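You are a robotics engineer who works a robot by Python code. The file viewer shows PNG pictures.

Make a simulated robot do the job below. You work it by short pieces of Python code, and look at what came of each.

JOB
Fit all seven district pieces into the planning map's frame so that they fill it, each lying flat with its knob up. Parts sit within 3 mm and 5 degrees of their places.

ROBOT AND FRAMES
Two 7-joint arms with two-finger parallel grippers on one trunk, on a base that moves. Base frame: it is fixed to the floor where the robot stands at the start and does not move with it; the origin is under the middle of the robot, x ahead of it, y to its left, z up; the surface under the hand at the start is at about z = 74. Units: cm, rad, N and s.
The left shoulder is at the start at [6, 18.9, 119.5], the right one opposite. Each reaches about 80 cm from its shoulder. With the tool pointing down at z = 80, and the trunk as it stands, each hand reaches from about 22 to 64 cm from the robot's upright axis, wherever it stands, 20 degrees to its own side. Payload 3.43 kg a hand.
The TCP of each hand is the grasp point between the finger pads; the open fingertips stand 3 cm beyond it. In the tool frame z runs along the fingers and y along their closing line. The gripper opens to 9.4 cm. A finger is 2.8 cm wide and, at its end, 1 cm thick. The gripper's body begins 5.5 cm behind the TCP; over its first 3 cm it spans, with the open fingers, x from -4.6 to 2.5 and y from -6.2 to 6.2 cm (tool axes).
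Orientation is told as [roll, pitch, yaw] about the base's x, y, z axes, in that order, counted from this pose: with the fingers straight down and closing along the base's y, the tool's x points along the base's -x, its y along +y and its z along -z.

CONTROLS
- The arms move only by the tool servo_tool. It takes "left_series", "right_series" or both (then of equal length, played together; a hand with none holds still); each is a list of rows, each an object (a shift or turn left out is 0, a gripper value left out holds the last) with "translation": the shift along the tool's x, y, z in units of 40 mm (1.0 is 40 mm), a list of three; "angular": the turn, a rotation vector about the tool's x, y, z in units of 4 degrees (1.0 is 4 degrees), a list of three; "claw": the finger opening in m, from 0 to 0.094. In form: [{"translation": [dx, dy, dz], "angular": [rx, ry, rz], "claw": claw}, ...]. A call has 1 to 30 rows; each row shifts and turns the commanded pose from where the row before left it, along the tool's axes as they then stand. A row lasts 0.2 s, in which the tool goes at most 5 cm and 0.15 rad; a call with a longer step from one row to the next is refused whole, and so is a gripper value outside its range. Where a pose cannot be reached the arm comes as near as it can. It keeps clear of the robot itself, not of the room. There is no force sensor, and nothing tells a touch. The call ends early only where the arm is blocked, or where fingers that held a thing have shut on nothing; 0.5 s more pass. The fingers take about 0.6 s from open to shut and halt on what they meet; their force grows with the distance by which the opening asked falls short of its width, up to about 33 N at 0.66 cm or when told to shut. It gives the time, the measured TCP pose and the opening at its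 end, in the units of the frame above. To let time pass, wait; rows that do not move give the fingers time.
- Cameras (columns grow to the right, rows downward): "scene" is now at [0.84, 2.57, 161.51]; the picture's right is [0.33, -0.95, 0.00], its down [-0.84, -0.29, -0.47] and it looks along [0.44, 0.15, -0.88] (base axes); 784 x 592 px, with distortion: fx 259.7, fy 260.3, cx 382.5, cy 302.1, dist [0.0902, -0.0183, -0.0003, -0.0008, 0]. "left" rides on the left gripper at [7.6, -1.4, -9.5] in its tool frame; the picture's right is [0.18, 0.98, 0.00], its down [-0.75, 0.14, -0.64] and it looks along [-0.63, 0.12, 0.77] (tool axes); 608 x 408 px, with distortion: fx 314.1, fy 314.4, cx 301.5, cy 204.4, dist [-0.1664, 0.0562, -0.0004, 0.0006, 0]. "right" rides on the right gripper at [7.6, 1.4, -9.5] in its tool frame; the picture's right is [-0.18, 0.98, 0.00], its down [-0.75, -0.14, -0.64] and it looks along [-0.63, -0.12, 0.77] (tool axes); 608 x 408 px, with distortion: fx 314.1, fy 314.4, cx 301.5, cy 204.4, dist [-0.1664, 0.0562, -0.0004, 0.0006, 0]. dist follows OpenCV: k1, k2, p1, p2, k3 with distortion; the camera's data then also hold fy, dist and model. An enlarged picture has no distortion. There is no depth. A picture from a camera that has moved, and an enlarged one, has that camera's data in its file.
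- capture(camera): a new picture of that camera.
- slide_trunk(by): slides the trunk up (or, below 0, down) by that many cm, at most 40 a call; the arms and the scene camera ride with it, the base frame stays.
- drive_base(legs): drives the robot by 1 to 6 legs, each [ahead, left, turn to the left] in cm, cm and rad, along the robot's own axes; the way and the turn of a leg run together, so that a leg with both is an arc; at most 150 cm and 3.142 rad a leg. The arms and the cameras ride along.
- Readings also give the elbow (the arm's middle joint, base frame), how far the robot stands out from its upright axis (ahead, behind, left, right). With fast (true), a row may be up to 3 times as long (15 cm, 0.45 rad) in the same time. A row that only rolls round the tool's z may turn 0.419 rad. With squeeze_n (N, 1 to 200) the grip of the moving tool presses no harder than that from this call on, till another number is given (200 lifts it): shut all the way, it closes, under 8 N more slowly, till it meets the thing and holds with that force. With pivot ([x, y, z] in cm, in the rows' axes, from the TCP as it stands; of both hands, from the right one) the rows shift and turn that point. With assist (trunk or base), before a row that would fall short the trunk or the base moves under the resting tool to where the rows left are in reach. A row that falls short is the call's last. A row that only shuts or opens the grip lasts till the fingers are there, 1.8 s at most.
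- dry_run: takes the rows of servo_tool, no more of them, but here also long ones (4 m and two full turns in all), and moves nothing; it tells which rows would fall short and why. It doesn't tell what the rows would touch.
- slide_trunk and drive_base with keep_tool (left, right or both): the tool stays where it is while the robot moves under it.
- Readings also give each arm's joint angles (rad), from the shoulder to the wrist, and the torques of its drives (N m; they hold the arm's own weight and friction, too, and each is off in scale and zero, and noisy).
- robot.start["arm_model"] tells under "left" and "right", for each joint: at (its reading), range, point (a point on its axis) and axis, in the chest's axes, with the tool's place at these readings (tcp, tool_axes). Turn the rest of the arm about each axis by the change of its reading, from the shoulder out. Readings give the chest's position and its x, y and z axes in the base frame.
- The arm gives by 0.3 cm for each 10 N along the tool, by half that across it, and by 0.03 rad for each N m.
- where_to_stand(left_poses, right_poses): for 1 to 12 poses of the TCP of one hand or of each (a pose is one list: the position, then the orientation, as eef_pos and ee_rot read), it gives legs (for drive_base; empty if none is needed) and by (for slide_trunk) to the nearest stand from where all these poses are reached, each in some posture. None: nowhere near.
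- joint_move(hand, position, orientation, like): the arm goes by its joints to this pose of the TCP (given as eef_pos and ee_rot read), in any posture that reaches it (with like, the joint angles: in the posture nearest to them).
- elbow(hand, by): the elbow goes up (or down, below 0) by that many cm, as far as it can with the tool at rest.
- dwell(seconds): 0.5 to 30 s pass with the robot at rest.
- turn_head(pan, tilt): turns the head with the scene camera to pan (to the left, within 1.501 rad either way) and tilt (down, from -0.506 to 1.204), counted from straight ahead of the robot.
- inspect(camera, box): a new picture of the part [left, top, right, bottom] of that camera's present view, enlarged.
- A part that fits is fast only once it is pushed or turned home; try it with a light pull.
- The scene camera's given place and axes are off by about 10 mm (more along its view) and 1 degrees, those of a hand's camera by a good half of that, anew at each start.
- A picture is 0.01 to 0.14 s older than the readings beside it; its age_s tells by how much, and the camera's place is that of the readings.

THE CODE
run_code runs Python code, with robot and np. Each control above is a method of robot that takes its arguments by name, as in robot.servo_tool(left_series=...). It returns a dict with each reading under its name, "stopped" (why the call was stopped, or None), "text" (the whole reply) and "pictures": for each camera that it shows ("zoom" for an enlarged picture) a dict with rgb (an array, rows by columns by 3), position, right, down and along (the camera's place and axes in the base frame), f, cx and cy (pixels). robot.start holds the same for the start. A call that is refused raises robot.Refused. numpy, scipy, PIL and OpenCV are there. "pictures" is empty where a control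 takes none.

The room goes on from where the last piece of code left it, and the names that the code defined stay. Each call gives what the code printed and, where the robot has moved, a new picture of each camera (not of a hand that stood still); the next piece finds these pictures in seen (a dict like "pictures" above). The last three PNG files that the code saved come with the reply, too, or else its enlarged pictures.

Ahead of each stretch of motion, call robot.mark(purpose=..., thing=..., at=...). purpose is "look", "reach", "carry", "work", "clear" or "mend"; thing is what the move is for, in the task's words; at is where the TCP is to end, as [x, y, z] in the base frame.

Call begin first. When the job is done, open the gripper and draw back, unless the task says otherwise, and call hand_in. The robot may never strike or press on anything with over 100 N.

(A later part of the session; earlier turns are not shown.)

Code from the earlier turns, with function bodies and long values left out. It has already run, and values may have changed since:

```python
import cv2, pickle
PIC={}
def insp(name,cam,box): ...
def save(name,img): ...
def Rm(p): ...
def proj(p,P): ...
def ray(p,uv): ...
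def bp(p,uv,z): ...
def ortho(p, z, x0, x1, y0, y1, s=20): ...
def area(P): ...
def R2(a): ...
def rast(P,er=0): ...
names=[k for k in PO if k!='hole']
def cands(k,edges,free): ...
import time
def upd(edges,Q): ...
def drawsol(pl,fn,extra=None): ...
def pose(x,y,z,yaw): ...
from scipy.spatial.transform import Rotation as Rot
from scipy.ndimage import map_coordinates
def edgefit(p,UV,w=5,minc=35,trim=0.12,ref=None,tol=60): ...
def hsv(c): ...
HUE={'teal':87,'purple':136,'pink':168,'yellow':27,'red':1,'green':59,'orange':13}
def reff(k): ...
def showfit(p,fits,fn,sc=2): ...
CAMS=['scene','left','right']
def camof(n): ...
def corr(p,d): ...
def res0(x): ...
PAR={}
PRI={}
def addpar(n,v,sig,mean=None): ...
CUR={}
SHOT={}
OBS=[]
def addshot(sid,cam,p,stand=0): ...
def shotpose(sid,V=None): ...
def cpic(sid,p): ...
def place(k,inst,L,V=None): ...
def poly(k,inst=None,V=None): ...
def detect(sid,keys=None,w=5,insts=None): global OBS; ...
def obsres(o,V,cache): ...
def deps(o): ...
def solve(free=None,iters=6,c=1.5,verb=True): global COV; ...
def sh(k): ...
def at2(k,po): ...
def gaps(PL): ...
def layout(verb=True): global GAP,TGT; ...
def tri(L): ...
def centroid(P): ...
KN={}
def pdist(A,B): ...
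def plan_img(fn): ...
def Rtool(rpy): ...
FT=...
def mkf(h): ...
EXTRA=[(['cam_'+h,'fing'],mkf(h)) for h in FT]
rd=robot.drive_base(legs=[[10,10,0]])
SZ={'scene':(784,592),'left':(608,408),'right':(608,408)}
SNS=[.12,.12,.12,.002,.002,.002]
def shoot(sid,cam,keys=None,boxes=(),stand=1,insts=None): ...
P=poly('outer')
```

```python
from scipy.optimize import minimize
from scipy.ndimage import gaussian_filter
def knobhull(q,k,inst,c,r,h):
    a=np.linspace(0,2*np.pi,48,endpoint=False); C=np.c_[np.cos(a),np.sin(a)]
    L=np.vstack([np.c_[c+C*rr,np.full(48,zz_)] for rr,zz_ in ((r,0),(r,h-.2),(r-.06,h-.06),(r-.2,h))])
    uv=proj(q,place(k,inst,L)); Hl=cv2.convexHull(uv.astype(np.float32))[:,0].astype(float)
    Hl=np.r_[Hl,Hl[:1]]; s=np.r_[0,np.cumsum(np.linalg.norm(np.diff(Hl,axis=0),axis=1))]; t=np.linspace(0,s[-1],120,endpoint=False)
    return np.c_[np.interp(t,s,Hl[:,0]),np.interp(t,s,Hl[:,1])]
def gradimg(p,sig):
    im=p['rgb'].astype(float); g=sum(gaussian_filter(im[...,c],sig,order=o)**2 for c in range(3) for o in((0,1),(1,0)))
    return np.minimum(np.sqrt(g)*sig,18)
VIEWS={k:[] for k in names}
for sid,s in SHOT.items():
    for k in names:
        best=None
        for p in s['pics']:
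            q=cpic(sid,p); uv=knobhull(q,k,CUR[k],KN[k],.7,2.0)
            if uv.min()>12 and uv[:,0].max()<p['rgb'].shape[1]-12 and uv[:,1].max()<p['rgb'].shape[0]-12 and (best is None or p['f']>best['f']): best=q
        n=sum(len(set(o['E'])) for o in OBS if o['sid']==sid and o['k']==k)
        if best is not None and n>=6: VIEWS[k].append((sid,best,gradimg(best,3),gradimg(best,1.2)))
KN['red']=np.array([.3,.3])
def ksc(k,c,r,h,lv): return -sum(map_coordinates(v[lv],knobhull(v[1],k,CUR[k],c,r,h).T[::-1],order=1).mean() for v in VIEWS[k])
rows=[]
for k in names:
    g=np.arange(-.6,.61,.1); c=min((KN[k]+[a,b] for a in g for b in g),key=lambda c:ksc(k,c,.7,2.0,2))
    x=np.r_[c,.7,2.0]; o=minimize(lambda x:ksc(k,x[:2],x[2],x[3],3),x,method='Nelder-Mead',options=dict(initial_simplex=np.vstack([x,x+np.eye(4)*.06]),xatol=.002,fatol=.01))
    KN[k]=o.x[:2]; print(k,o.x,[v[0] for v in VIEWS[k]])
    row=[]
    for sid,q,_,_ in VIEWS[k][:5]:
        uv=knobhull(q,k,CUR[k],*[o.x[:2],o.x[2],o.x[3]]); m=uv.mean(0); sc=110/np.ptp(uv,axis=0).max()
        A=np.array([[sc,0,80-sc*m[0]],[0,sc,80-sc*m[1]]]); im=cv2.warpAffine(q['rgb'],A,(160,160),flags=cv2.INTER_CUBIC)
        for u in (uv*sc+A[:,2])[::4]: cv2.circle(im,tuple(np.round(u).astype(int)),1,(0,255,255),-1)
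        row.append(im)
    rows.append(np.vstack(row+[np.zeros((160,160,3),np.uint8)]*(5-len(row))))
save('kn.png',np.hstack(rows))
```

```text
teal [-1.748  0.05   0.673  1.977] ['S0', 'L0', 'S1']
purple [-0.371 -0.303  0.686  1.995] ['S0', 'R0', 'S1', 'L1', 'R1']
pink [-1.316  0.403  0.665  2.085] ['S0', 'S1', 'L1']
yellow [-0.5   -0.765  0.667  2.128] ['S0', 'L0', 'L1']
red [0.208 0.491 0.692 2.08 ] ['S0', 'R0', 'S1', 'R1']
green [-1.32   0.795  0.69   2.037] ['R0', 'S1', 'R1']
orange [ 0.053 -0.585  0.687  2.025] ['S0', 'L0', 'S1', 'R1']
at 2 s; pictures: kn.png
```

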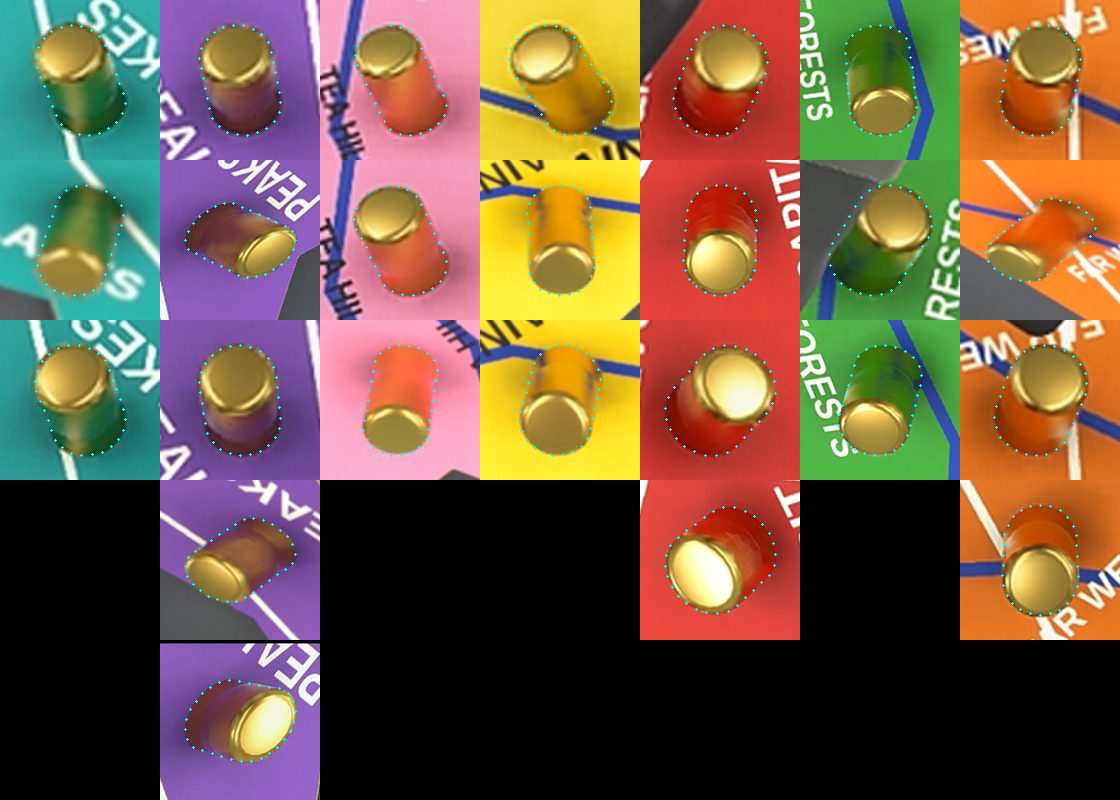

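```python
NOM={}
for h,sid,sg in (('left','L1',1),('right','R1',-1)):
    Rt=Rtool(rd[h+'_ee_rot']); tp=np.array(rd[h+'_eef_pos']); p=SHOT[sid]['raw']; print(Rt.T@(p['position']-tp),(Rt.T@Rm(p)).T.ravel())
    A=np.array([[.1855*sg,.9826,0],[-.7535,.1423*sg,-.6418],[-.6306,.119*sg,.7669]]).T
    NOM[h]=(np.array([7.6,-1.43*sg,-9.5]),Rot.from_matrix(A).as_matrix())
def mkf(h):
    def f(V):
        fw,fo,fz=V['fing']; out=[]
        for n,uv,a,b in FT[h]:
            p=dict(PIC[n]); p['position']=NOM[h][0]; p['right'],p['down'],p['along']=NOM[h][1].T
            out.append((proj(corr(p,V['cam_'+h]),np.array([a*fw,b*fo,fz]))-uv)/[3,5])
        return np.concatenate(out)
    return f
EXTRA=[(['cam_'+h,'fing'],mkf(h)) for h in FT]
solve(); layout()
for k in ['cam_left','zp']: print(k,PAR[k],COV[k])
def camtool(h,V=None):
    d=(V or PAR)['cam_'+h]; p,R=NOM[h]; return p+R@d[:3],R@Rot.from_rotvec(d[3:]).as_matrix()
def toolpose(sid,V=None):
    pos,R=shotpose(sid,V); p,Rc=camtool(SHOT[sid]['cam'],V); Rt=R@Rc.T; return pos-Rt@p,Rt
def rpy(Rt): return Rot.from_matrix(Rt@np.diag([-1.,1,-1])).as_euler('xyz')
CMD={'left':toolpose('L1'),'right':toolpose('R1')}
for h in CMD: print(h,CMD[h][0],rpy(CMD[h][1]))
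def knob(k): return place(k,CUR[k],KN[k])[0]
def ktgt(k): return R2(TGT[k][2])@KN[k]+TGT[k][:2]
for k in names: print(k,knob(k),ktgt(k),np.degrees(TGT[k][2]-PAR['po_'+CUR[k]][2]).round(1))
def path(h,wps,yaw,rad=3.0,vmax=4.3,wmax=.14,v0=1.0,v1=.7,acc=1.3,n=None,turn=None):
    """poses per row through waypoints with rounded corners; the turn is made between arc fractions"""
    p0,R0=CMD[h]; W_=[np.array(p0,float)]+[np.array(w,float) for w in wps]; pts=[W_[0]]
    for i in range(1,len(W_)-1):
        a,b,c=W_[i-1:i+2]; la,lc=np.linalg.norm(a-b),np.linalg.norm(c-b)
        ra=min(rad,la*.5); rc=min(rad,lc*.5); A=b+(a-b)/la*ra; C=b+(c-b)/lc*rc
        pts+=[(1-t)**2*A+2*t*(1-t)*b+t*t*C for t in np.linspace(0,1,15)]
    pts=np.array(pts+[W_[-1]]); s=np.r_[0,np.cumsum(np.linalg.norm(np.diff(pts,axis=0),axis=1)+1e-9)]; Ltot=s[-1]
    ss=np.linspace(0,Ltot,600); P=np.stack([np.interp(ss,s,pts[:,i]) for i in range(3)],1)
    R1=Rtool([0,0,yaw]) if np.isscalar(yaw) else yaw
    rv=Rot.from_matrix(R1@R0.T).as_rotvec(); ang=np.linalg.norm(rv)
    a,b=turn or (0,0); u=np.clip((ss-a)/max(Ltot-a-b,1e-6),0,1)
    v=np.minimum(vmax,np.minimum(np.sqrt(v0**2*.25+2*acc*.5*ss),np.sqrt(v1**2*.25+2*acc*.4*(Ltot-ss))))
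    dt=np.maximum(np.diff(ss)/v[1:],np.diff(u)*ang/wmax); T=np.r_[0,np.cumsum(dt)]; n=n or max(1,int(np.ceil(T[-1])))
    tt=np.linspace(0,T[-1],n+1)[1:]; uu=np.interp(tt,T,u)
    return [(np.array([np.interp(t,T,P[:,i]) for i in range(3)]),Rot.from_rotvec(rv*w).as_matrix()@R0) for t,w in zip(tt,uu)]
def mkrows(h,poses,claw=None):
    p,R=CMD[h]; rows=[]
    for i,(p2,R2_) in enumerate(poses):
        row={'translation':(R.T@(p2-p)/4).tolist(),'angular':(np.degrees(Rot.from_matrix(R.T@R2_).as_rotvec())/4).tolist()}
        if claw and i in claw: row['claw']=claw[i]
        rows.append(row); p,R=p2,R2_
    return rows
def go(poses,claw=None,right=None,**kw):
    global rd
    for i in range(0,len(poses),30):
        ch=poses[i:i+30]; a=dict(left_series=mkrows('left',ch,{j-i:c for j,c in (claw or {}).items()}))
        if right: a['right_series']=mkrows('right',right[i:i+30])
        rd=robot.servo_tool(**a,**kw); CMD['left']=ch[-1]
        if right: CMD['right']=right[i:i+30][-1]
        if rd['stopped']: print('STOPPED',rd['text']); raise RuntimeError('stopped')
    print('t',rd['t'],'rows',len(poses),'cmd',CMD['left'][0],rpy(CMD['left'][1]),'read',rd['left_eef_pos'],rd['left_ee_rot'],'open',rd['left_opening'])
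ZG=78.85
kp=knob('purple')
PL_=path('left',[[kp[0],kp[1],ZG+9],[kp[0],kp[1],ZG+4]],0.0,rad=6,v0=1.5)
PR_=path('right',[[33,-28,100]],0.0,n=len(PL_))
print(len(PL_)); print(robot.dry_run(left_series=mkrows('left',PL_),right_series=mkrows('right',PR_))['text'])
print(max(np.linalg.norm(r['translation'])*4 for r in mkrows('right',PR_)))
# whole job reach check
seq=[];y=0
for k in ['purple','teal','orange','pink','green','yellow','red']:
    seq.append((np.r_[knob(k)[:2],ZG],Rtool([0,0,y]))); y+=TGT[k][2]-PAR['po_'+CUR[k]][2]; seq.append((np.r_[ktgt(k),ZG],Rtool([0,0,y])))
print(robot.dry_run(left_series=mkrows('left',PL_[-1:]+seq[:10]),right_series=mkrows('right',PR_[-1:]*11))['text'])
```

```text
[ 7.697 -1.506 -9.493] [ 0.184  0.983 -0.001 -0.752  0.14  -0.644 -0.632  0.12   0.765]
[ 7.422  1.577 -9.443] [-0.183  0.983  0.001 -0.754 -0.139 -0.642 -0.631 -0.118  0.766]
n 1436 med|r| 0.27 >3: 0
gap piece-piece, piece-frame [0.148 0.146] rms 0.015 max 0.064
cam_left [-0.324  0.233 -0.675 -0.003 -0.004  0.001] [0.034 0.054 0.16  0.002 0.002 0.002]
zp [75.528] [0.18]
left [ 27.305  63.048 103.749] [-0.002  0.001 -0.002]
right [44.94  10.737 98.976] [-0.005  0.003 -0.001]
teal [44.767 43.162 75.528] [49.224 24.576] -151.4
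purple [44.376 30.22  75.528] [51.293 38.707] 42.4
pink [54.631 60.402 75.528] [41.279 23.402] 51.6
yellow [39.419 58.383 75.528] [42.608 31.69 ] -37.1
red [42.531 -1.904 75.528] [49.195 31.729] 90.1
green [57.03   0.053 75.528] [44.498 40.629] -84.7
orange [49.055 10.053 75.528] [49.291 45.789] 150.2
17
every row is in reach
3.9300720829751077
every row is in reach
at 2 s; pictures: scene
```

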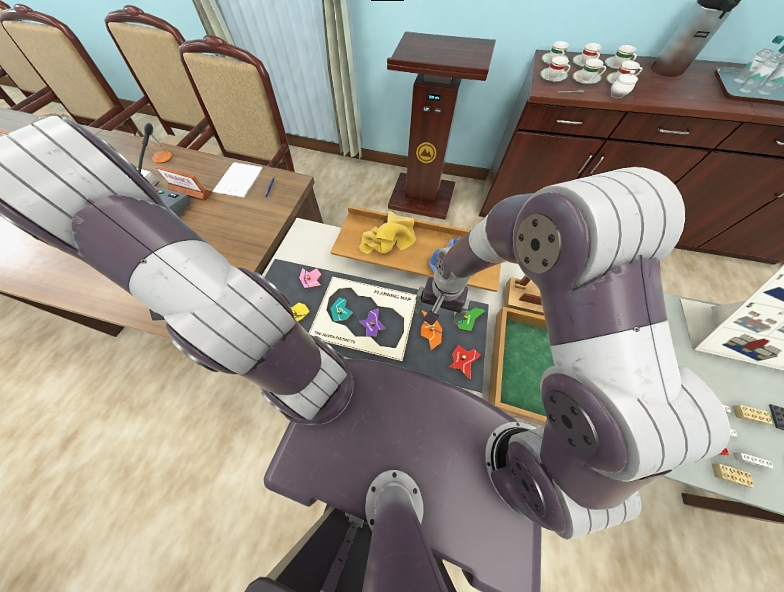

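```python
robot.mark(purpose='reach',thing='Peaks district piece',at=[float(kp[0]),float(kp[1]),78.9])
go(PL_,claw={4:0.04},right=PR_)
TILES=[[0,0,230,230],[190,0,420,150],[190,110,420,260],[380,0,608,270]]
shoot('L2','left',keys=['purple'],boxes=TILES)
for w in (14,6,4): c_=detect('L2',w=w); solve(['sn_L2'],verb=False)
print(c_); solve(); layout()
for k in ['cam_left','zp','sn_L2']: print(k,PAR[k],COV[k])
tp,Rt=toolpose('L2'); print(tp,rpy(Rt),knob('purple'))
def overlay(sid,fn,extra=(),sc=2,p=None):
    s=SHOT[sid]; q=cpic(sid,p or s['raw']); im=cv2.resize(q['rgb'],None,fx=sc,fy=sc,interpolation=cv2.INTER_CUBIC)
    for P,c in [(poly(k,i),(0,255,255)) for k,i in s['insts'].items()]+list(extra):
        for a,b in zip(P,np.roll(P,-1,0)):
            X=np.linspace(a,b,12); d=(X-q['position'])@Rm(q); ok=(d[:,2]>1)&(np.hypot(d[:,0],d[:,1])<1.5*d[:,2])
            if ok.sum()>1: cv2.polylines(im,[np.round(((proj(q,X[ok])+.5)*sc-.5)*16).astype(np.int32)],False,c,1,cv2.LINE_AA,4)
    save(fn,im)
overlay('L2','ov.png')
```

```text
t 6.4 rows 17 cmd [44.376 30.22  82.85 ] [-0.  0.  0.] read [44.22, 29.97, 82.96] [-0.005, 0.0, -0.001] open 4.01
{'hole': 13, 'teal': 7, 'purple': 10, 'pink': 1, 'orange': 6, 'outer': 1}
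n 1596 med|r| 0.28 >3: 0
gap piece-piece, piece-frame [0.146 0.152] rms 0.015 max 0.064
cam_left [-0.336  0.225 -0.667 -0.003 -0.003  0.   ] [0.031 0.052 0.158 0.001 0.002 0.002]
zp [75.54] [0.17]
sn_L2 [ 0.005 -0.024  0.026 -0.     0.002 -0.001] [0.063 0.061 0.071 0.001 0.001 0.001]
[44.314 30.063 82.961] [-0.002 -0.003 -0.002] [44.384 30.206 75.54 ]
at 6 s; pictures: scene, right, left, ov.png
```

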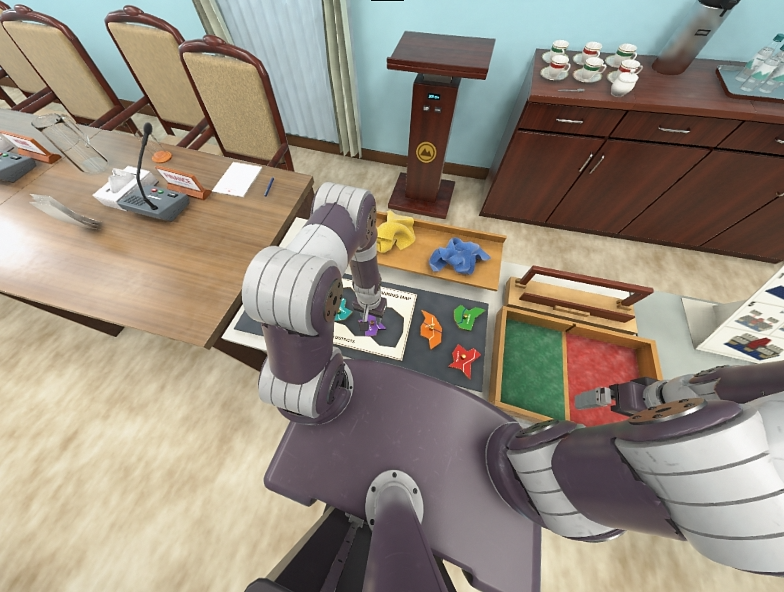

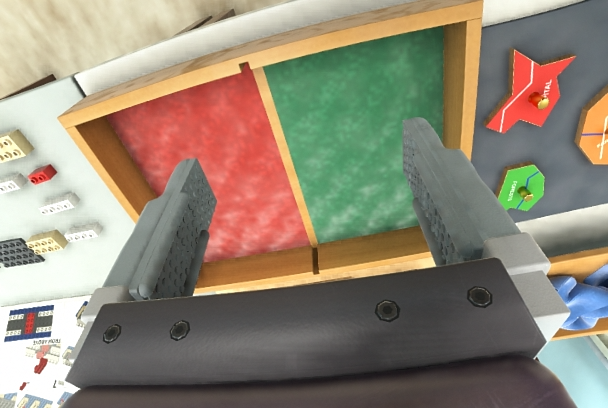

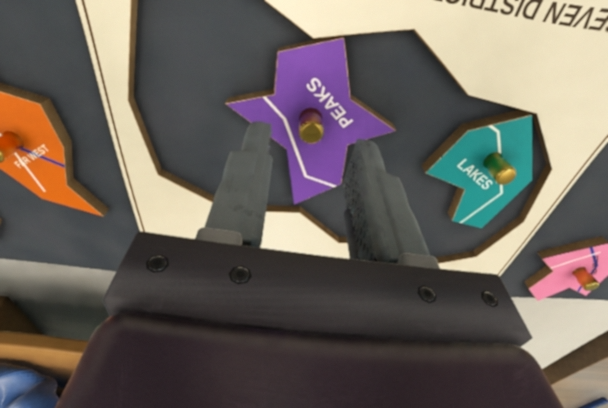

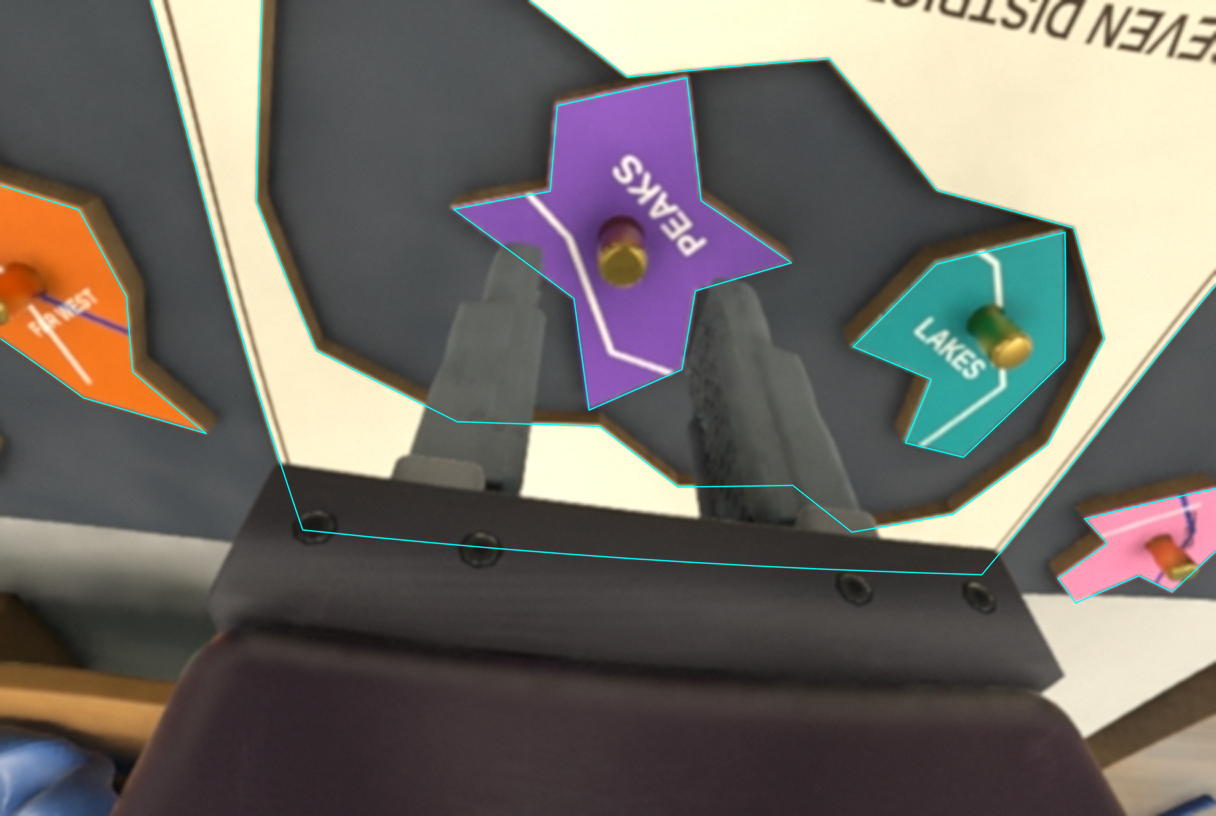

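```python
CMD['left']=toolpose('L2'); ZG=78.95
kp=knob('purple')
P_=path('left',[[kp[0],kp[1],ZG]],0.0)
go(P_+[P_[-1]]*2,claw={len(P_)+1:0.0})
TILES=[[0,0,230,230],[170,10,330,230],[290,10,460,250],[400,0,608,270]]
def newinst(k,dof=3,po=None):
    n=0
    while 'po_%s%d'%(k,n) in PAR: n+=1
    v=np.array(PAR['po_'+CUR[k]] if po is None else po,float); v=np.r_[v,0,0,0][:dof]
    addpar('po_%s%d'%(k,n),v,[1,1,.2,.5,.05,.05][:dof]); CUR[k]=k+str(n); return CUR[k]
newinst('purple',6)
shoot('L3','left',keys=[],boxes=TILES)
for w in (14,6,4): c_=detect('L3',w=w); solve(['sn_L3','po_'+CUR['purple']],verb=False)
print(c_); solve(); layout()
tp,Rt=toolpose('L3'); print(tp,rpy(Rt),knob('purple')); print(PAR['po_purple0'],PAR['po_purple1'],COV['po_purple1'])
overlay('L3','ov.png')
z=robot.inspect(camera='left',box=[230,100,390,220])['pictures']['zoom']; save('z.png',z['rgb'])
```

```text
t 8.4 rows 7 cmd [44.384 30.206 78.95 ] [0. 0. 0.] read [44.37, 30.09, 78.93] [0.0, 0.004, 0.0] open 1.3
{'hole': 10, 'teal': 7, 'purple': 7, 'orange': 2, 'outer': 1}
n 1716 med|r| 0.28 >3: 0
gap piece-piece, piece-frame [0.147 0.152] rms 0.015 max 0.06
[44.379 30.196 78.904] [ 0.001  0.005 -0.001] [44.449 30.233 75.488]
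[44.764 30.49  -0.001] [44.821 30.535 -0.003 -0.04  -0.004 -0.014] [0.187 0.165 0.035 0.022 0.004 0.008]
at 8 s; pictures: scene, left, ov.png, z.png
```

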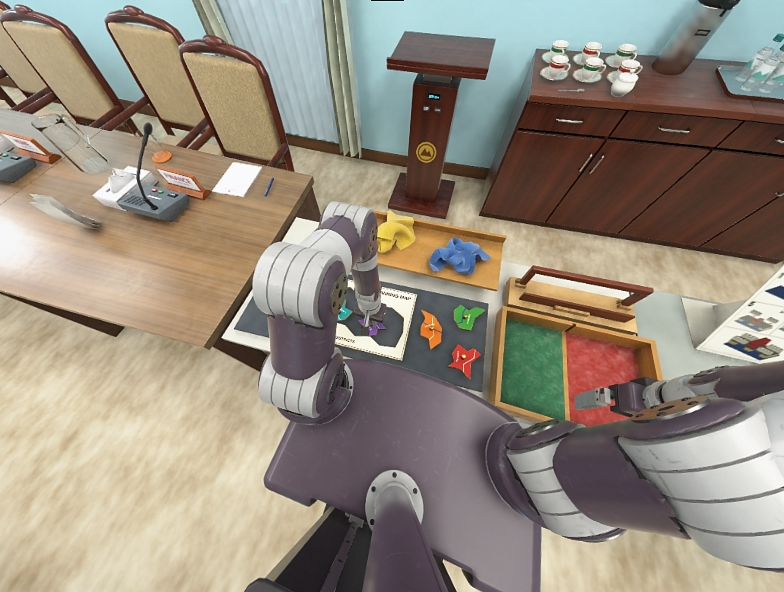

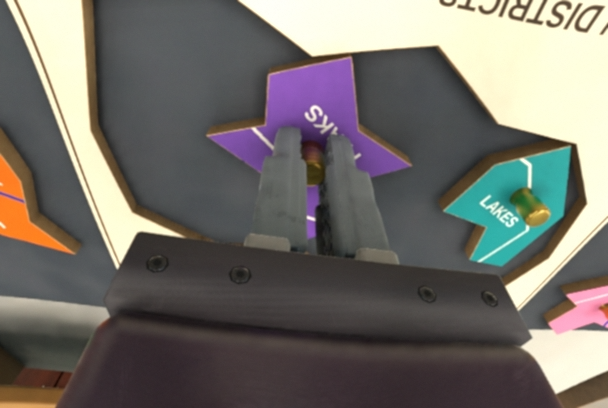

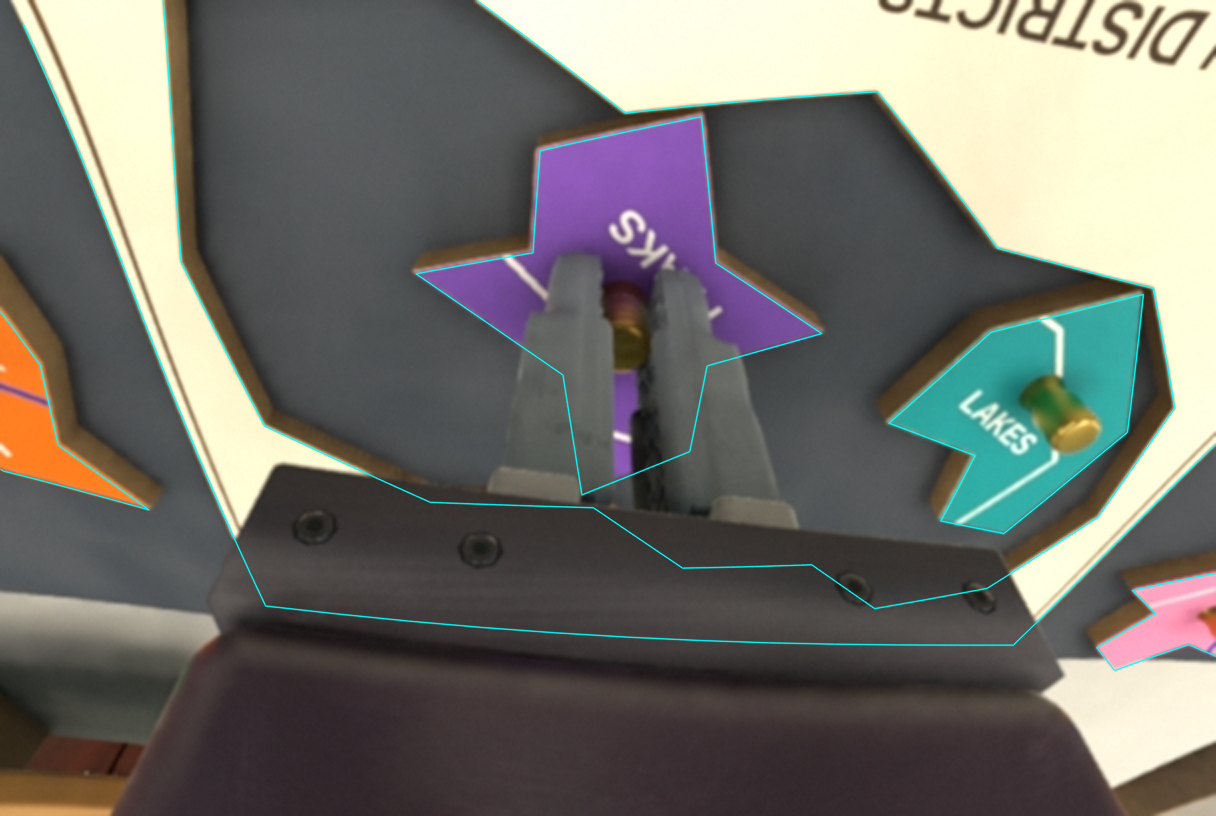

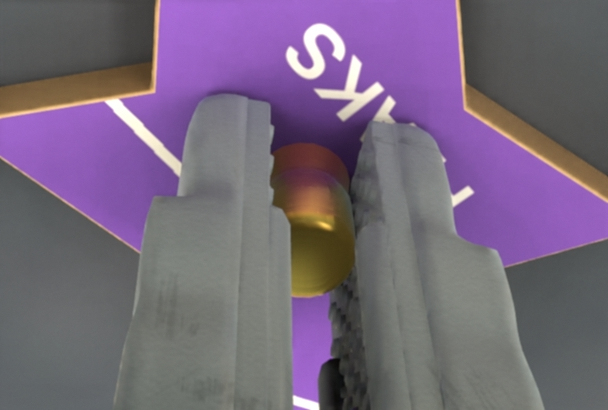

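```python
for i,b in enumerate([[262,30,362,97],[490,120,590,187],[195,100,295,167]]):
    z=robot.inspect(camera='left',box=b)['pictures']['zoom']; SHOT['L3']['pics'].append(z); print(z['f'])
    ex=[(poly(k)-[0,0,.8],(255,0,0)) for k in('purple','teal')]+[(poly('hole')-[0,0,.57],(255,0,0))]
    overlay('L3',f'e{i}.png',extra=ex,p=z)
```

```text
1718.1
1512.3
1816.4
at 8 s; pictures: e0.png, e1.png, e2.png
```

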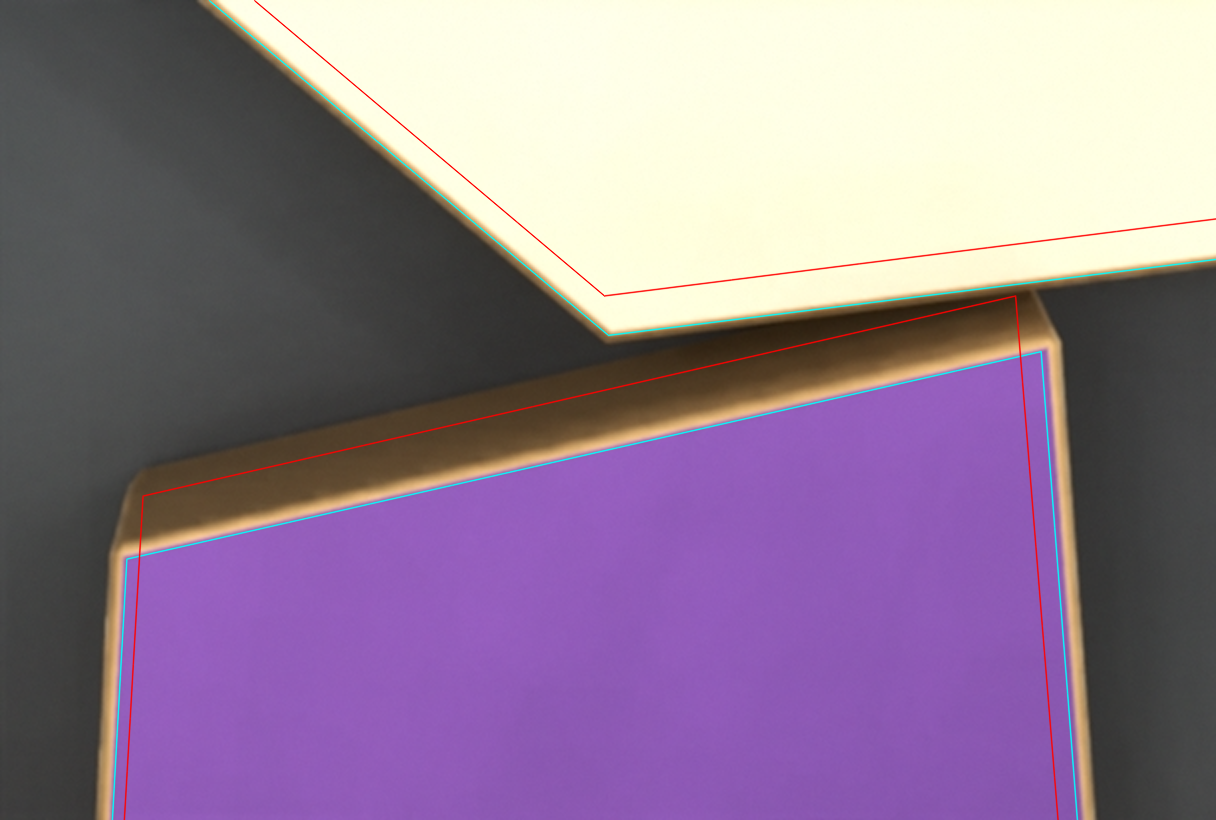

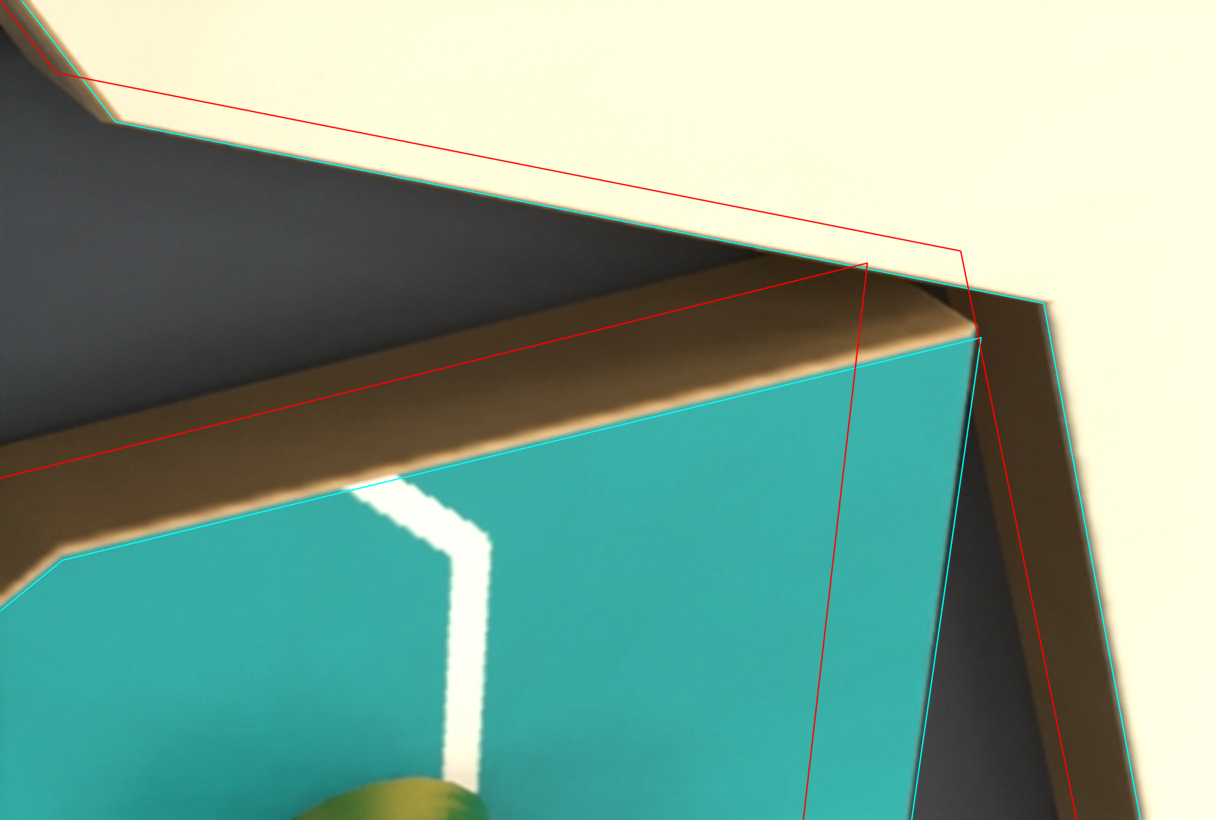

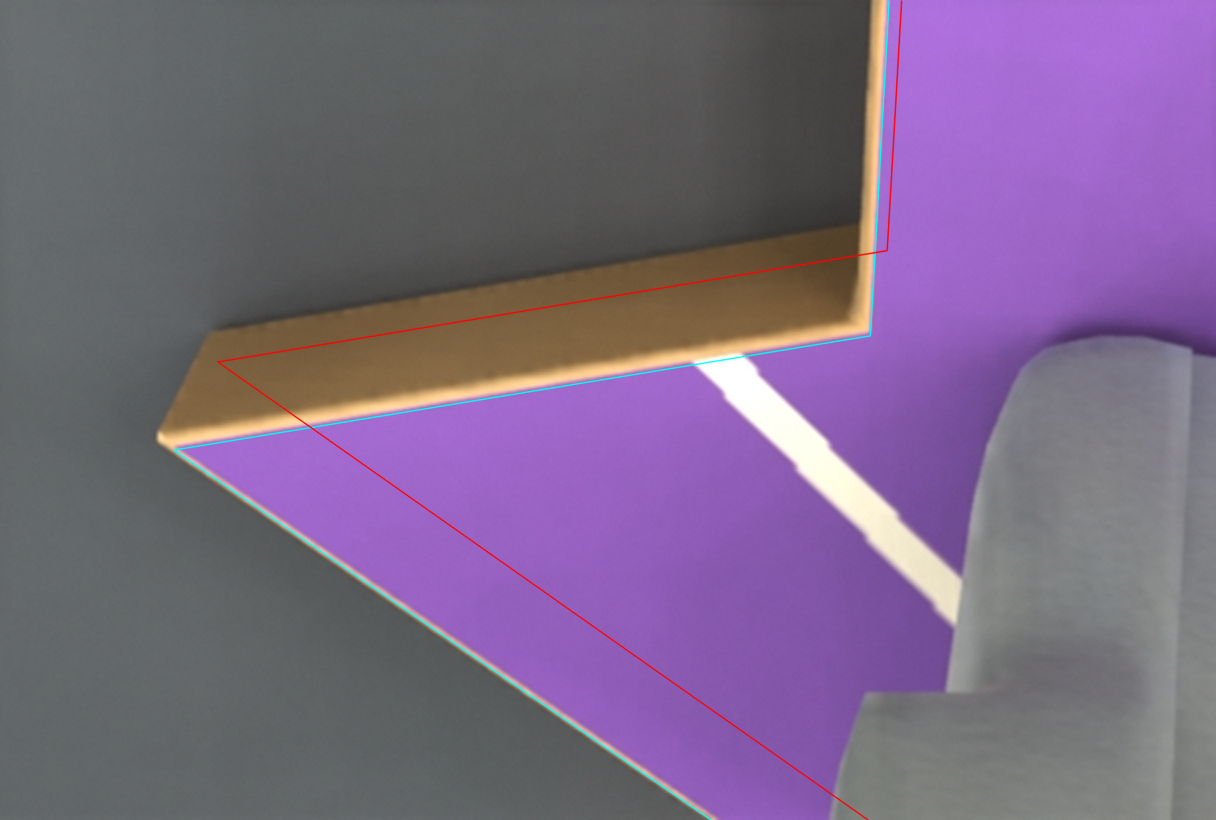

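```python
from scipy.ndimage import gaussian_filter1d
edgefit0=edgefit
def edgefit(p,UV,w=5,ref=None,**kw):
    out=[]; img=p.get('flt')
    img=p['rgb'].astype(np.float32); sg=np.sign(area(np.asarray(UV,float)))*ref[1]
    for i,a,b,n_,rms in edgefit1(p,img,UV,w,ref):
        t=(b-a)/np.linalg.norm(b-a); n=sg*np.array([t[1],-t[0]]); ss=np.arange(-6,8.01,.125)
        G=np.linspace(a,b,60)[:,None]+ss[None,:,None]*n
        pr=np.stack([map_coordinates(img[...,c],[G[...,1],G[...,0]],order=1,mode='nearest') for c in range(3)],-1)
        md=np.median(pr,0); e=np.abs(pr-md).mean((1,2)); pr=pr[e<=np.percentile(e,65)].mean(0)
        g=np.linalg.norm(gaussian_filter1d(pr,4,axis=0,order=1),axis=1); ok=np.abs(ss)<3
        pk=[j for j in range(1,len(g)-1) if ok[j] and g[j]>=g[j-1] and g[j]>g[j+1] and g[j]>.35*g[ok].max()]
        if pk: s=ss[pk[0]]; out.append((i,a+s*n,b+s*n,n_,rms))
    return out
def edgefit1(p,img,UV,w,ref,minc=30):
    Hh,Ww=img.shape[:2]; UV=np.asarray(UV,float); out=[]; ref,flip=ref; sg=np.sign(area(UV))*flip
    for i in range(len(UV)):
        a,b=UV[i],UV[(i+1)%len(UV)]; L=np.linalg.norm(b-a); t=(b-a)/L; n=sg*np.array([t[1],-t[0]])
        ts=np.linspace(.08,.92,int(np.clip(L/2,8,3000))); C=a+ts[:,None]*(b-a)
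        ok=np.where((C[:,0]>w+4)&(C[:,0]<Ww-w-5)&(C[:,1]>w+4)&(C[:,1]<Hh-w-5))[0]
        if len(ok)<8: continue
        ok=ok[::max(1,len(ok)//50)]; C=C[ok]; ts=ts[ok]; ss=np.arange(-w-3,w+3.01,0.25)
        G=(C[:,None]+ss[None,:,None]*n).astype(np.float32); pr=cv2.remap(img,G[...,0],G[...,1],cv2.INTER_LINEAR); pts=[]
        for j in range(len(C)):
            cin=pr[j,:8].mean(0)
            if np.abs(pr[j,:8]-cin).max()>18 or not ref(cin): continue
            d=np.linalg.norm(pr[j]-cin,axis=1); k=np.argmax(d>minc)
            if d[k]<=minc or k<8: continue
            pts.append((ts[j],ss[k-1]+.25*(minc-d[k-1])/(d[k]-d[k-1])))
        if len(pts)<7: continue
        pts=np.array(pts); rng=np.random.default_rng(0); I=rng.integers(0,len(pts),(80,2)); I=I[I[:,0]!=I[:,1]]; q0,q1=pts[I[:,0]],pts[I[:,1]]
        m=(q1[:,1]-q0[:,1])/(q1[:,0]-q0[:,0]); inl=(np.abs(pts[None,:,1]-q0[:,1:]-m[:,None]*(pts[None,:,0]-q0[:,:1]))<.6)&(np.abs(m)/L<.12)[:,None]
        best=inl[inl.sum(1).argmax()]
        if best.sum()<7 or best.sum()<.45*len(pts): continue
        q=pts[best]; c=np.polyfit(q[:,0],q[:,1],1); t0,t1=np.percentile(q[:,0],[8,92])
        if (t1-t0)*L<14: continue
        out.append((i,a+t0*(b-a)+(np.polyval(c,t0)+.7)*n,a+t1*(b-a)+(np.polyval(c,t1)+.7)*n,len(q),0))
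    return out
def detect(sid,keys=None,w=5,insts=None,pics=None):
    global OBS
    s=SHOT[sid]
    if insts: s['insts'].update(insts)
    keys=keys or list(s['insts']); OBS=[o for o in OBS if not(o['sid']==sid and o['k'] in keys)]; cnt={}
    for k in keys:
        inst=s['insts'][k]; P=poly(k,inst); E=[];X=[];Wt=[];PI=[]
        for pi,p in enumerate(pics or s['pics']):
            q=cpic(sid,p)
            if ((P-q['position'])@q['along']).min()<.3:
                # clip edges at the near plane, one at a time
                fits=[]
                for i in range(len(P)):
                    a,b=P[i],P[(i+1)%len(P)]; da,db=[(v-q['position'])@q['along'] for v in(a,b)]
                    if max(da,db)<4: continue
                    if da<3: a=a+(b-a)*(3-da)/(db-da)
                    elif db<3: b=b+(a-b)*(3-db)/(da-db)
                    t=(b-a)/np.linalg.norm(b-a); c=(a+b)/2+np.array([-t[1],t[0],0])*1.5
                    fits+=[(i,)+f[1:] for f in edgefit(p,proj(q,np.array([a,b,c])),w=min(w,6) if k=='outer' else w,ref=reff(k)) if f[0]==0]
            else:
                uv=proj(q,P)
                if (uv.max(0)<0).any() or (uv.min(0)>p['rgb'].shape[1::-1]).any(): continue
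                fits=edgefit(p,uv,w=min(w,1.5 if s['cam']=='scene' else 5) if k=='outer' else w,ref=reff(k))
            for i,a,b,n,rms in fits:
                t=(b-a)/np.linalg.norm(b-a); e=P[(i+1)%len(P)]-P[i]; e/=np.linalg.norm(e)
                for u in(a,b):
                    E.append(i); X.append([(u[0]-p['cx'])/p['f'],(u[1]-p['cy'])/p['f'],1]); PI.append(pi)
                    dW=bp(q,u+[t[1],-t[0]],P[i,2])-bp(q,u,P[i,2]); cmpx=abs(dW[0]*e[1]-dW[1]*e[0])
                    Wt.append(p['f']/np.hypot(0.5,0.005/cmpx))
        if E: OBS.append(dict(sid=sid,k=k,inst=inst,E=np.array(E),X=np.array(X),W=np.array(Wt),PI=np.array(PI))); cnt[k]=len(set(E))
    return cnt
FINE=[[x,y,x+135,y+90] for y in (0,80,160) for x in (0,118,236,354,473)]
t0=time.time()
s=SHOT['L3']; s['coarse']=s['pics'][:4]; s['pics']=[robot.inspect(camera='left',box=b)['pictures']['zoom'] for b in FINE]
print(time.time()-t0,[round(p['f']) for p in s['pics']])
PRI['po_purple1']=(np.r_[PAR['po_purple1'][:3],0,0,0],np.array([1,1,.2,.005,.001,.001]))
for it in range(2):
    for sid in SHOT: c_=detect(sid,w=4 if sid[0]=='S' else 7)
    solve(); print(time.time()-t0)
layout()
for sid in SHOT:
    r=np.concatenate([obsres(o,PAR,{}) for o in OBS if o['sid']==sid and o['k'] in names]); r2=np.concatenate([obsres(o,PAR,{}) for o in OBS if o['sid']==sid and o['k']=='hole'])
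    print(sid,len(r),np.median(r).round(2),r.std().round(2),'|',len(r2),np.median(r2).round(2),r2.std().round(2))
for k in ['cam_left','zp','dzf']: print(k,PAR[k],COV[k])
P=poly('outer'); print(np.linalg.norm(np.roll(P,-1,0)-P,axis=1))
overlay('L3','ov.png',p=s['pics'][9])
```

```text
11.08042573928833 [1151, 1153, 1243, 1155, 1160, 1128, 1269, 1368, 1269, 1136, 1134, 1304, 1399, 1302, 1140]
n 1668 med|r| 0.4 >3: 21
13.9058837890625
n 1664 med|r| 0.4 >3: 25
16.703423976898193
gap piece-piece, piece-frame [0.14  0.154] rms 0.023 max 0.102
S0 152 0.07 0.76 | 72 -0.16 0.44
L0 110 0.01 0.98 | 28 -0.52 0.38
R0 162 -0.01 0.87 | 36 0.07 0.28
S1 340 -0.1 0.76 | 118 0.01 0.4
L1 114 0.01 1.18 | 46 -0.27 0.47
R1 122 0.24 0.83 | 30 0.27 0.42
L2 110 0.12 1.14 | 48 -0.34 0.38
L3 68 -0.03 0.93 | 34 0.46 1.09
cam_left [-0.328  0.217 -0.65  -0.004 -0.004  0.001] [0.029 0.05  0.156 0.001 0.002 0.002]
zp [75.524] [0.163]
dzf [-0.22] [0.004]
[25.974 33.942 25.986 33.975]
at 8 s; pictures: ov.png
```

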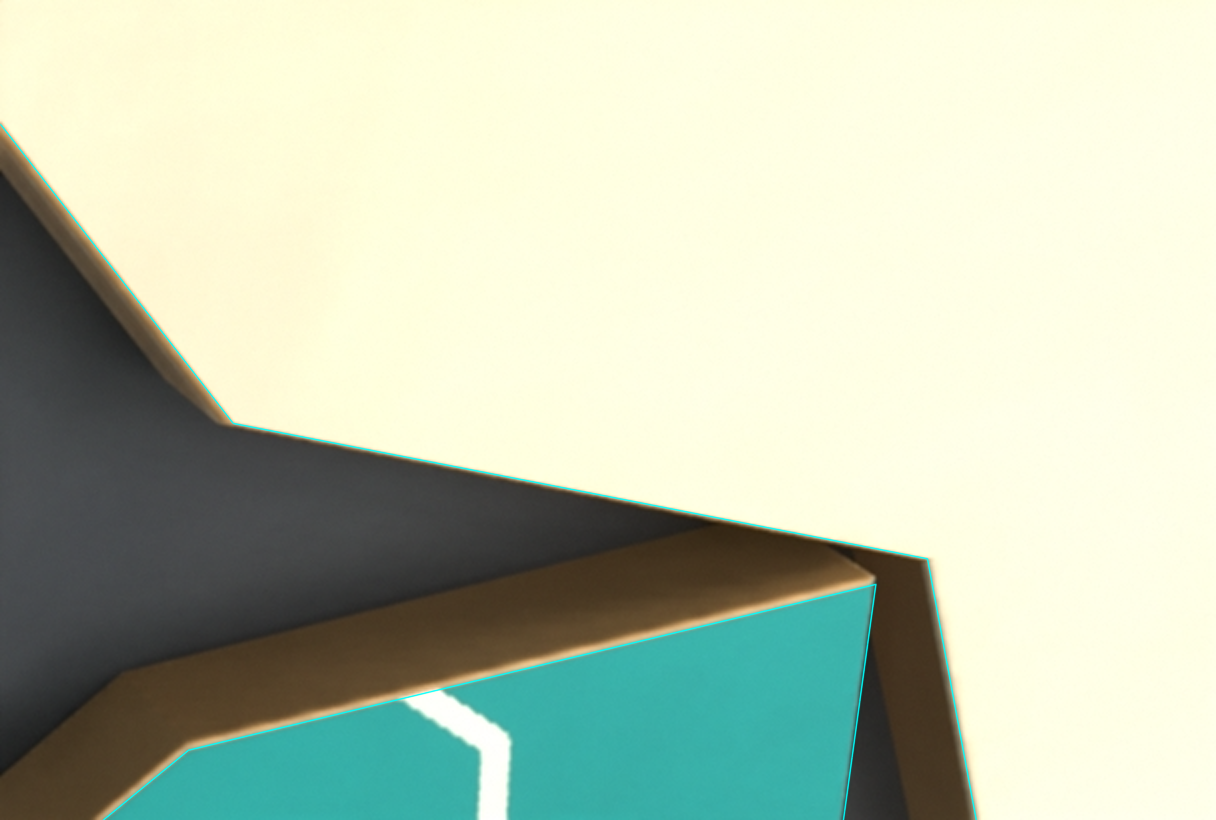

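```python
def reff(k):
    if k in('hole','outer'):
        f=lambda c: c.min()>150 and hsv(c)[1]<70
        f.frame=True
        return (f,-1 if k=='hole' else 1)
    def f(c):
        h,s,v=hsv(c); return abs((h-HUE[k]+90)%180-90)<(6 if k in('red','orange','pink') else 8) and s>{'pink':45,'orange':165,'yellow':150,'red':150}.get(k,90) and v>80
    f.frame=False
    return (f,1)
TAN=np.array([205,160,105.])
def edgefit(p,UV,w=5,ref=None,**kw):
    out=[]; img=p['rgb'].astype(np.float32); sg=np.sign(area(np.asarray(UV,float)))*ref[1]
    for i,a,b,n_,rms in edgefit1(p,img,UV,w,ref):
        t=(b-a)/np.linalg.norm(b-a); n=sg*np.array([t[1],-t[0]]); ss=np.arange(-7,9.01,.125)
        G=np.linspace(a,b,60)[:,None]+ss[None,:,None]*n
        pr=np.stack([map_coordinates(img[...,c],[G[...,1],G[...,0]],order=1,mode='nearest') for c in range(3)],-1)
        md=np.median(pr,0); e=np.abs(pr-md).mean((1,2)); pr=pr[e<=np.percentile(e,65)].mean(0)
        if ref[0].frame:
            g=np.linalg.norm(gaussian_filter1d(pr,4,axis=0,order=1),axis=1); ok=np.abs(ss)<3
            pk=[j for j in range(1,len(g)-1) if ok[j] and g[j]>=g[j-1] and g[j]>g[j+1] and g[j]>.35*g[ok].max()]
            if not pk: continue
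            s=ss[pk[0]]
        else:
            cin=pr[:16].mean(0); o=pr[ss>1]; cout=o[o.sum(1).argmin()]
            if cout.sum()>330: cout=np.array([95,78,58.])
            u=TAN-cout; u/=np.linalg.norm(u); v=cin-cout; v=v-u*(u@v); al=(pr-cout)@v/(v@v)
            j=np.argmax(al<.5)
            if al[j]>=.5 or abs(ss[j])>3: continue
            s=ss[j]-.06
        out.append((i,a+s*n,b+s*n,n_,rms))
    return out
for c in CAMS: addpar('bias_'+c,[0,0],.4)
def obsres(o,V,cache):
    pos,R=shotpose(o['sid'],V); Q=(poly(o['k'],o['inst'],V)-pos)@R; N=np.cross(Q,np.roll(Q,-1,0)); N/=np.hypot(N[:,0],N[:,1])[:,None]
    if 'F' not in o: o['F']=np.array([(o.get('pics') or SHOT[o['sid']]['pics'])[i]['f'] for i in o['PI']])
    b=V['bias_'+SHOT[o['sid']]['cam']]; b={'hole':-b[1],'outer':b[1]}.get(o['k'],b[0])
    return ((N[o['E']]*o['X']).sum(1)-b/o['F'])*o['W']
def deps(o):
    s=SHOT[o['sid']]; return ['bias_'+s['cam'],'cam_'+s['cam'],'sn_'+o['sid'],'sh_'+o['k'],'po_'+o['inst'],'zp']+(['dzf'] if o['k'] in('hole','outer') else [])
for it in range(2):
    for sid in SHOT: c_=detect(sid,w=4 if sid[0]=='S' else 7)
    solve()
layout()
for sid in SHOT:
    r=np.concatenate([obsres(o,PAR,{}) for o in OBS if o['sid']==sid and o['k'] in names]); r2=np.concatenate([obsres(o,PAR,{}) for o in OBS if o['sid']==sid and o['k']=='hole'])
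    print(sid,len(r),np.median(r).round(2),r.std().round(2),'|',len(r2),np.median(r2).round(2),r2.std().round(2))
for k in ['cam_left','zp','dzf']+['bias_'+c for c in CAMS]: print(k,PAR[k],COV[k])
print(PAR['po_purple0'],PAR['po_purple1'])
z=robot.inspect(camera='left',box=[262,30,362,97])['pictures']['zoom']
overlay('L3','ov.png',p=z,extra=[(poly(k)-[0,0,1.0],(255,0,0)) for k in('purple','teal')])
```

```text
n 1668 med|r| 0.28 >3: 10
n 1650 med|r| 0.27 >3: 6
gap piece-piece, piece-frame [0.18  0.155] rms 0.012 max 0.028
S0 152 -0.06 0.43 | 72 -0.05 0.32
L0 112 -0.08 0.59 | 28 -0.16 0.34
R0 162 -0.0 0.46 | 36 0.13 0.27
S1 340 0.04 0.39 | 118 -0.0 0.4
L1 114 -0.01 0.56 | 44 0.07 0.31
R1 120 0.06 0.37 | 30 -0.06 0.3
L2 110 0.09 0.35 | 48 -0.23 0.32
L3 68 -0.29 0.47 | 34 0.29 0.55
cam_left [-0.34   0.227 -0.661 -0.003 -0.003  0.   ] [0.029 0.05  0.156 0.001 0.002 0.002]
zp [75.502] [0.163]
dzf [-0.204] [0.004]
bias_scene [0.1   0.363] [0.043 0.07 ]
bias_left [0.087 0.55 ] [0.054 0.092]
bias_right [0.125 0.351] [0.058 0.094]
[44.787 30.486 -0.001] [44.813 30.533 -0.    -0.006 -0.     0.001]
at 8 s; pictures: ov.png
```

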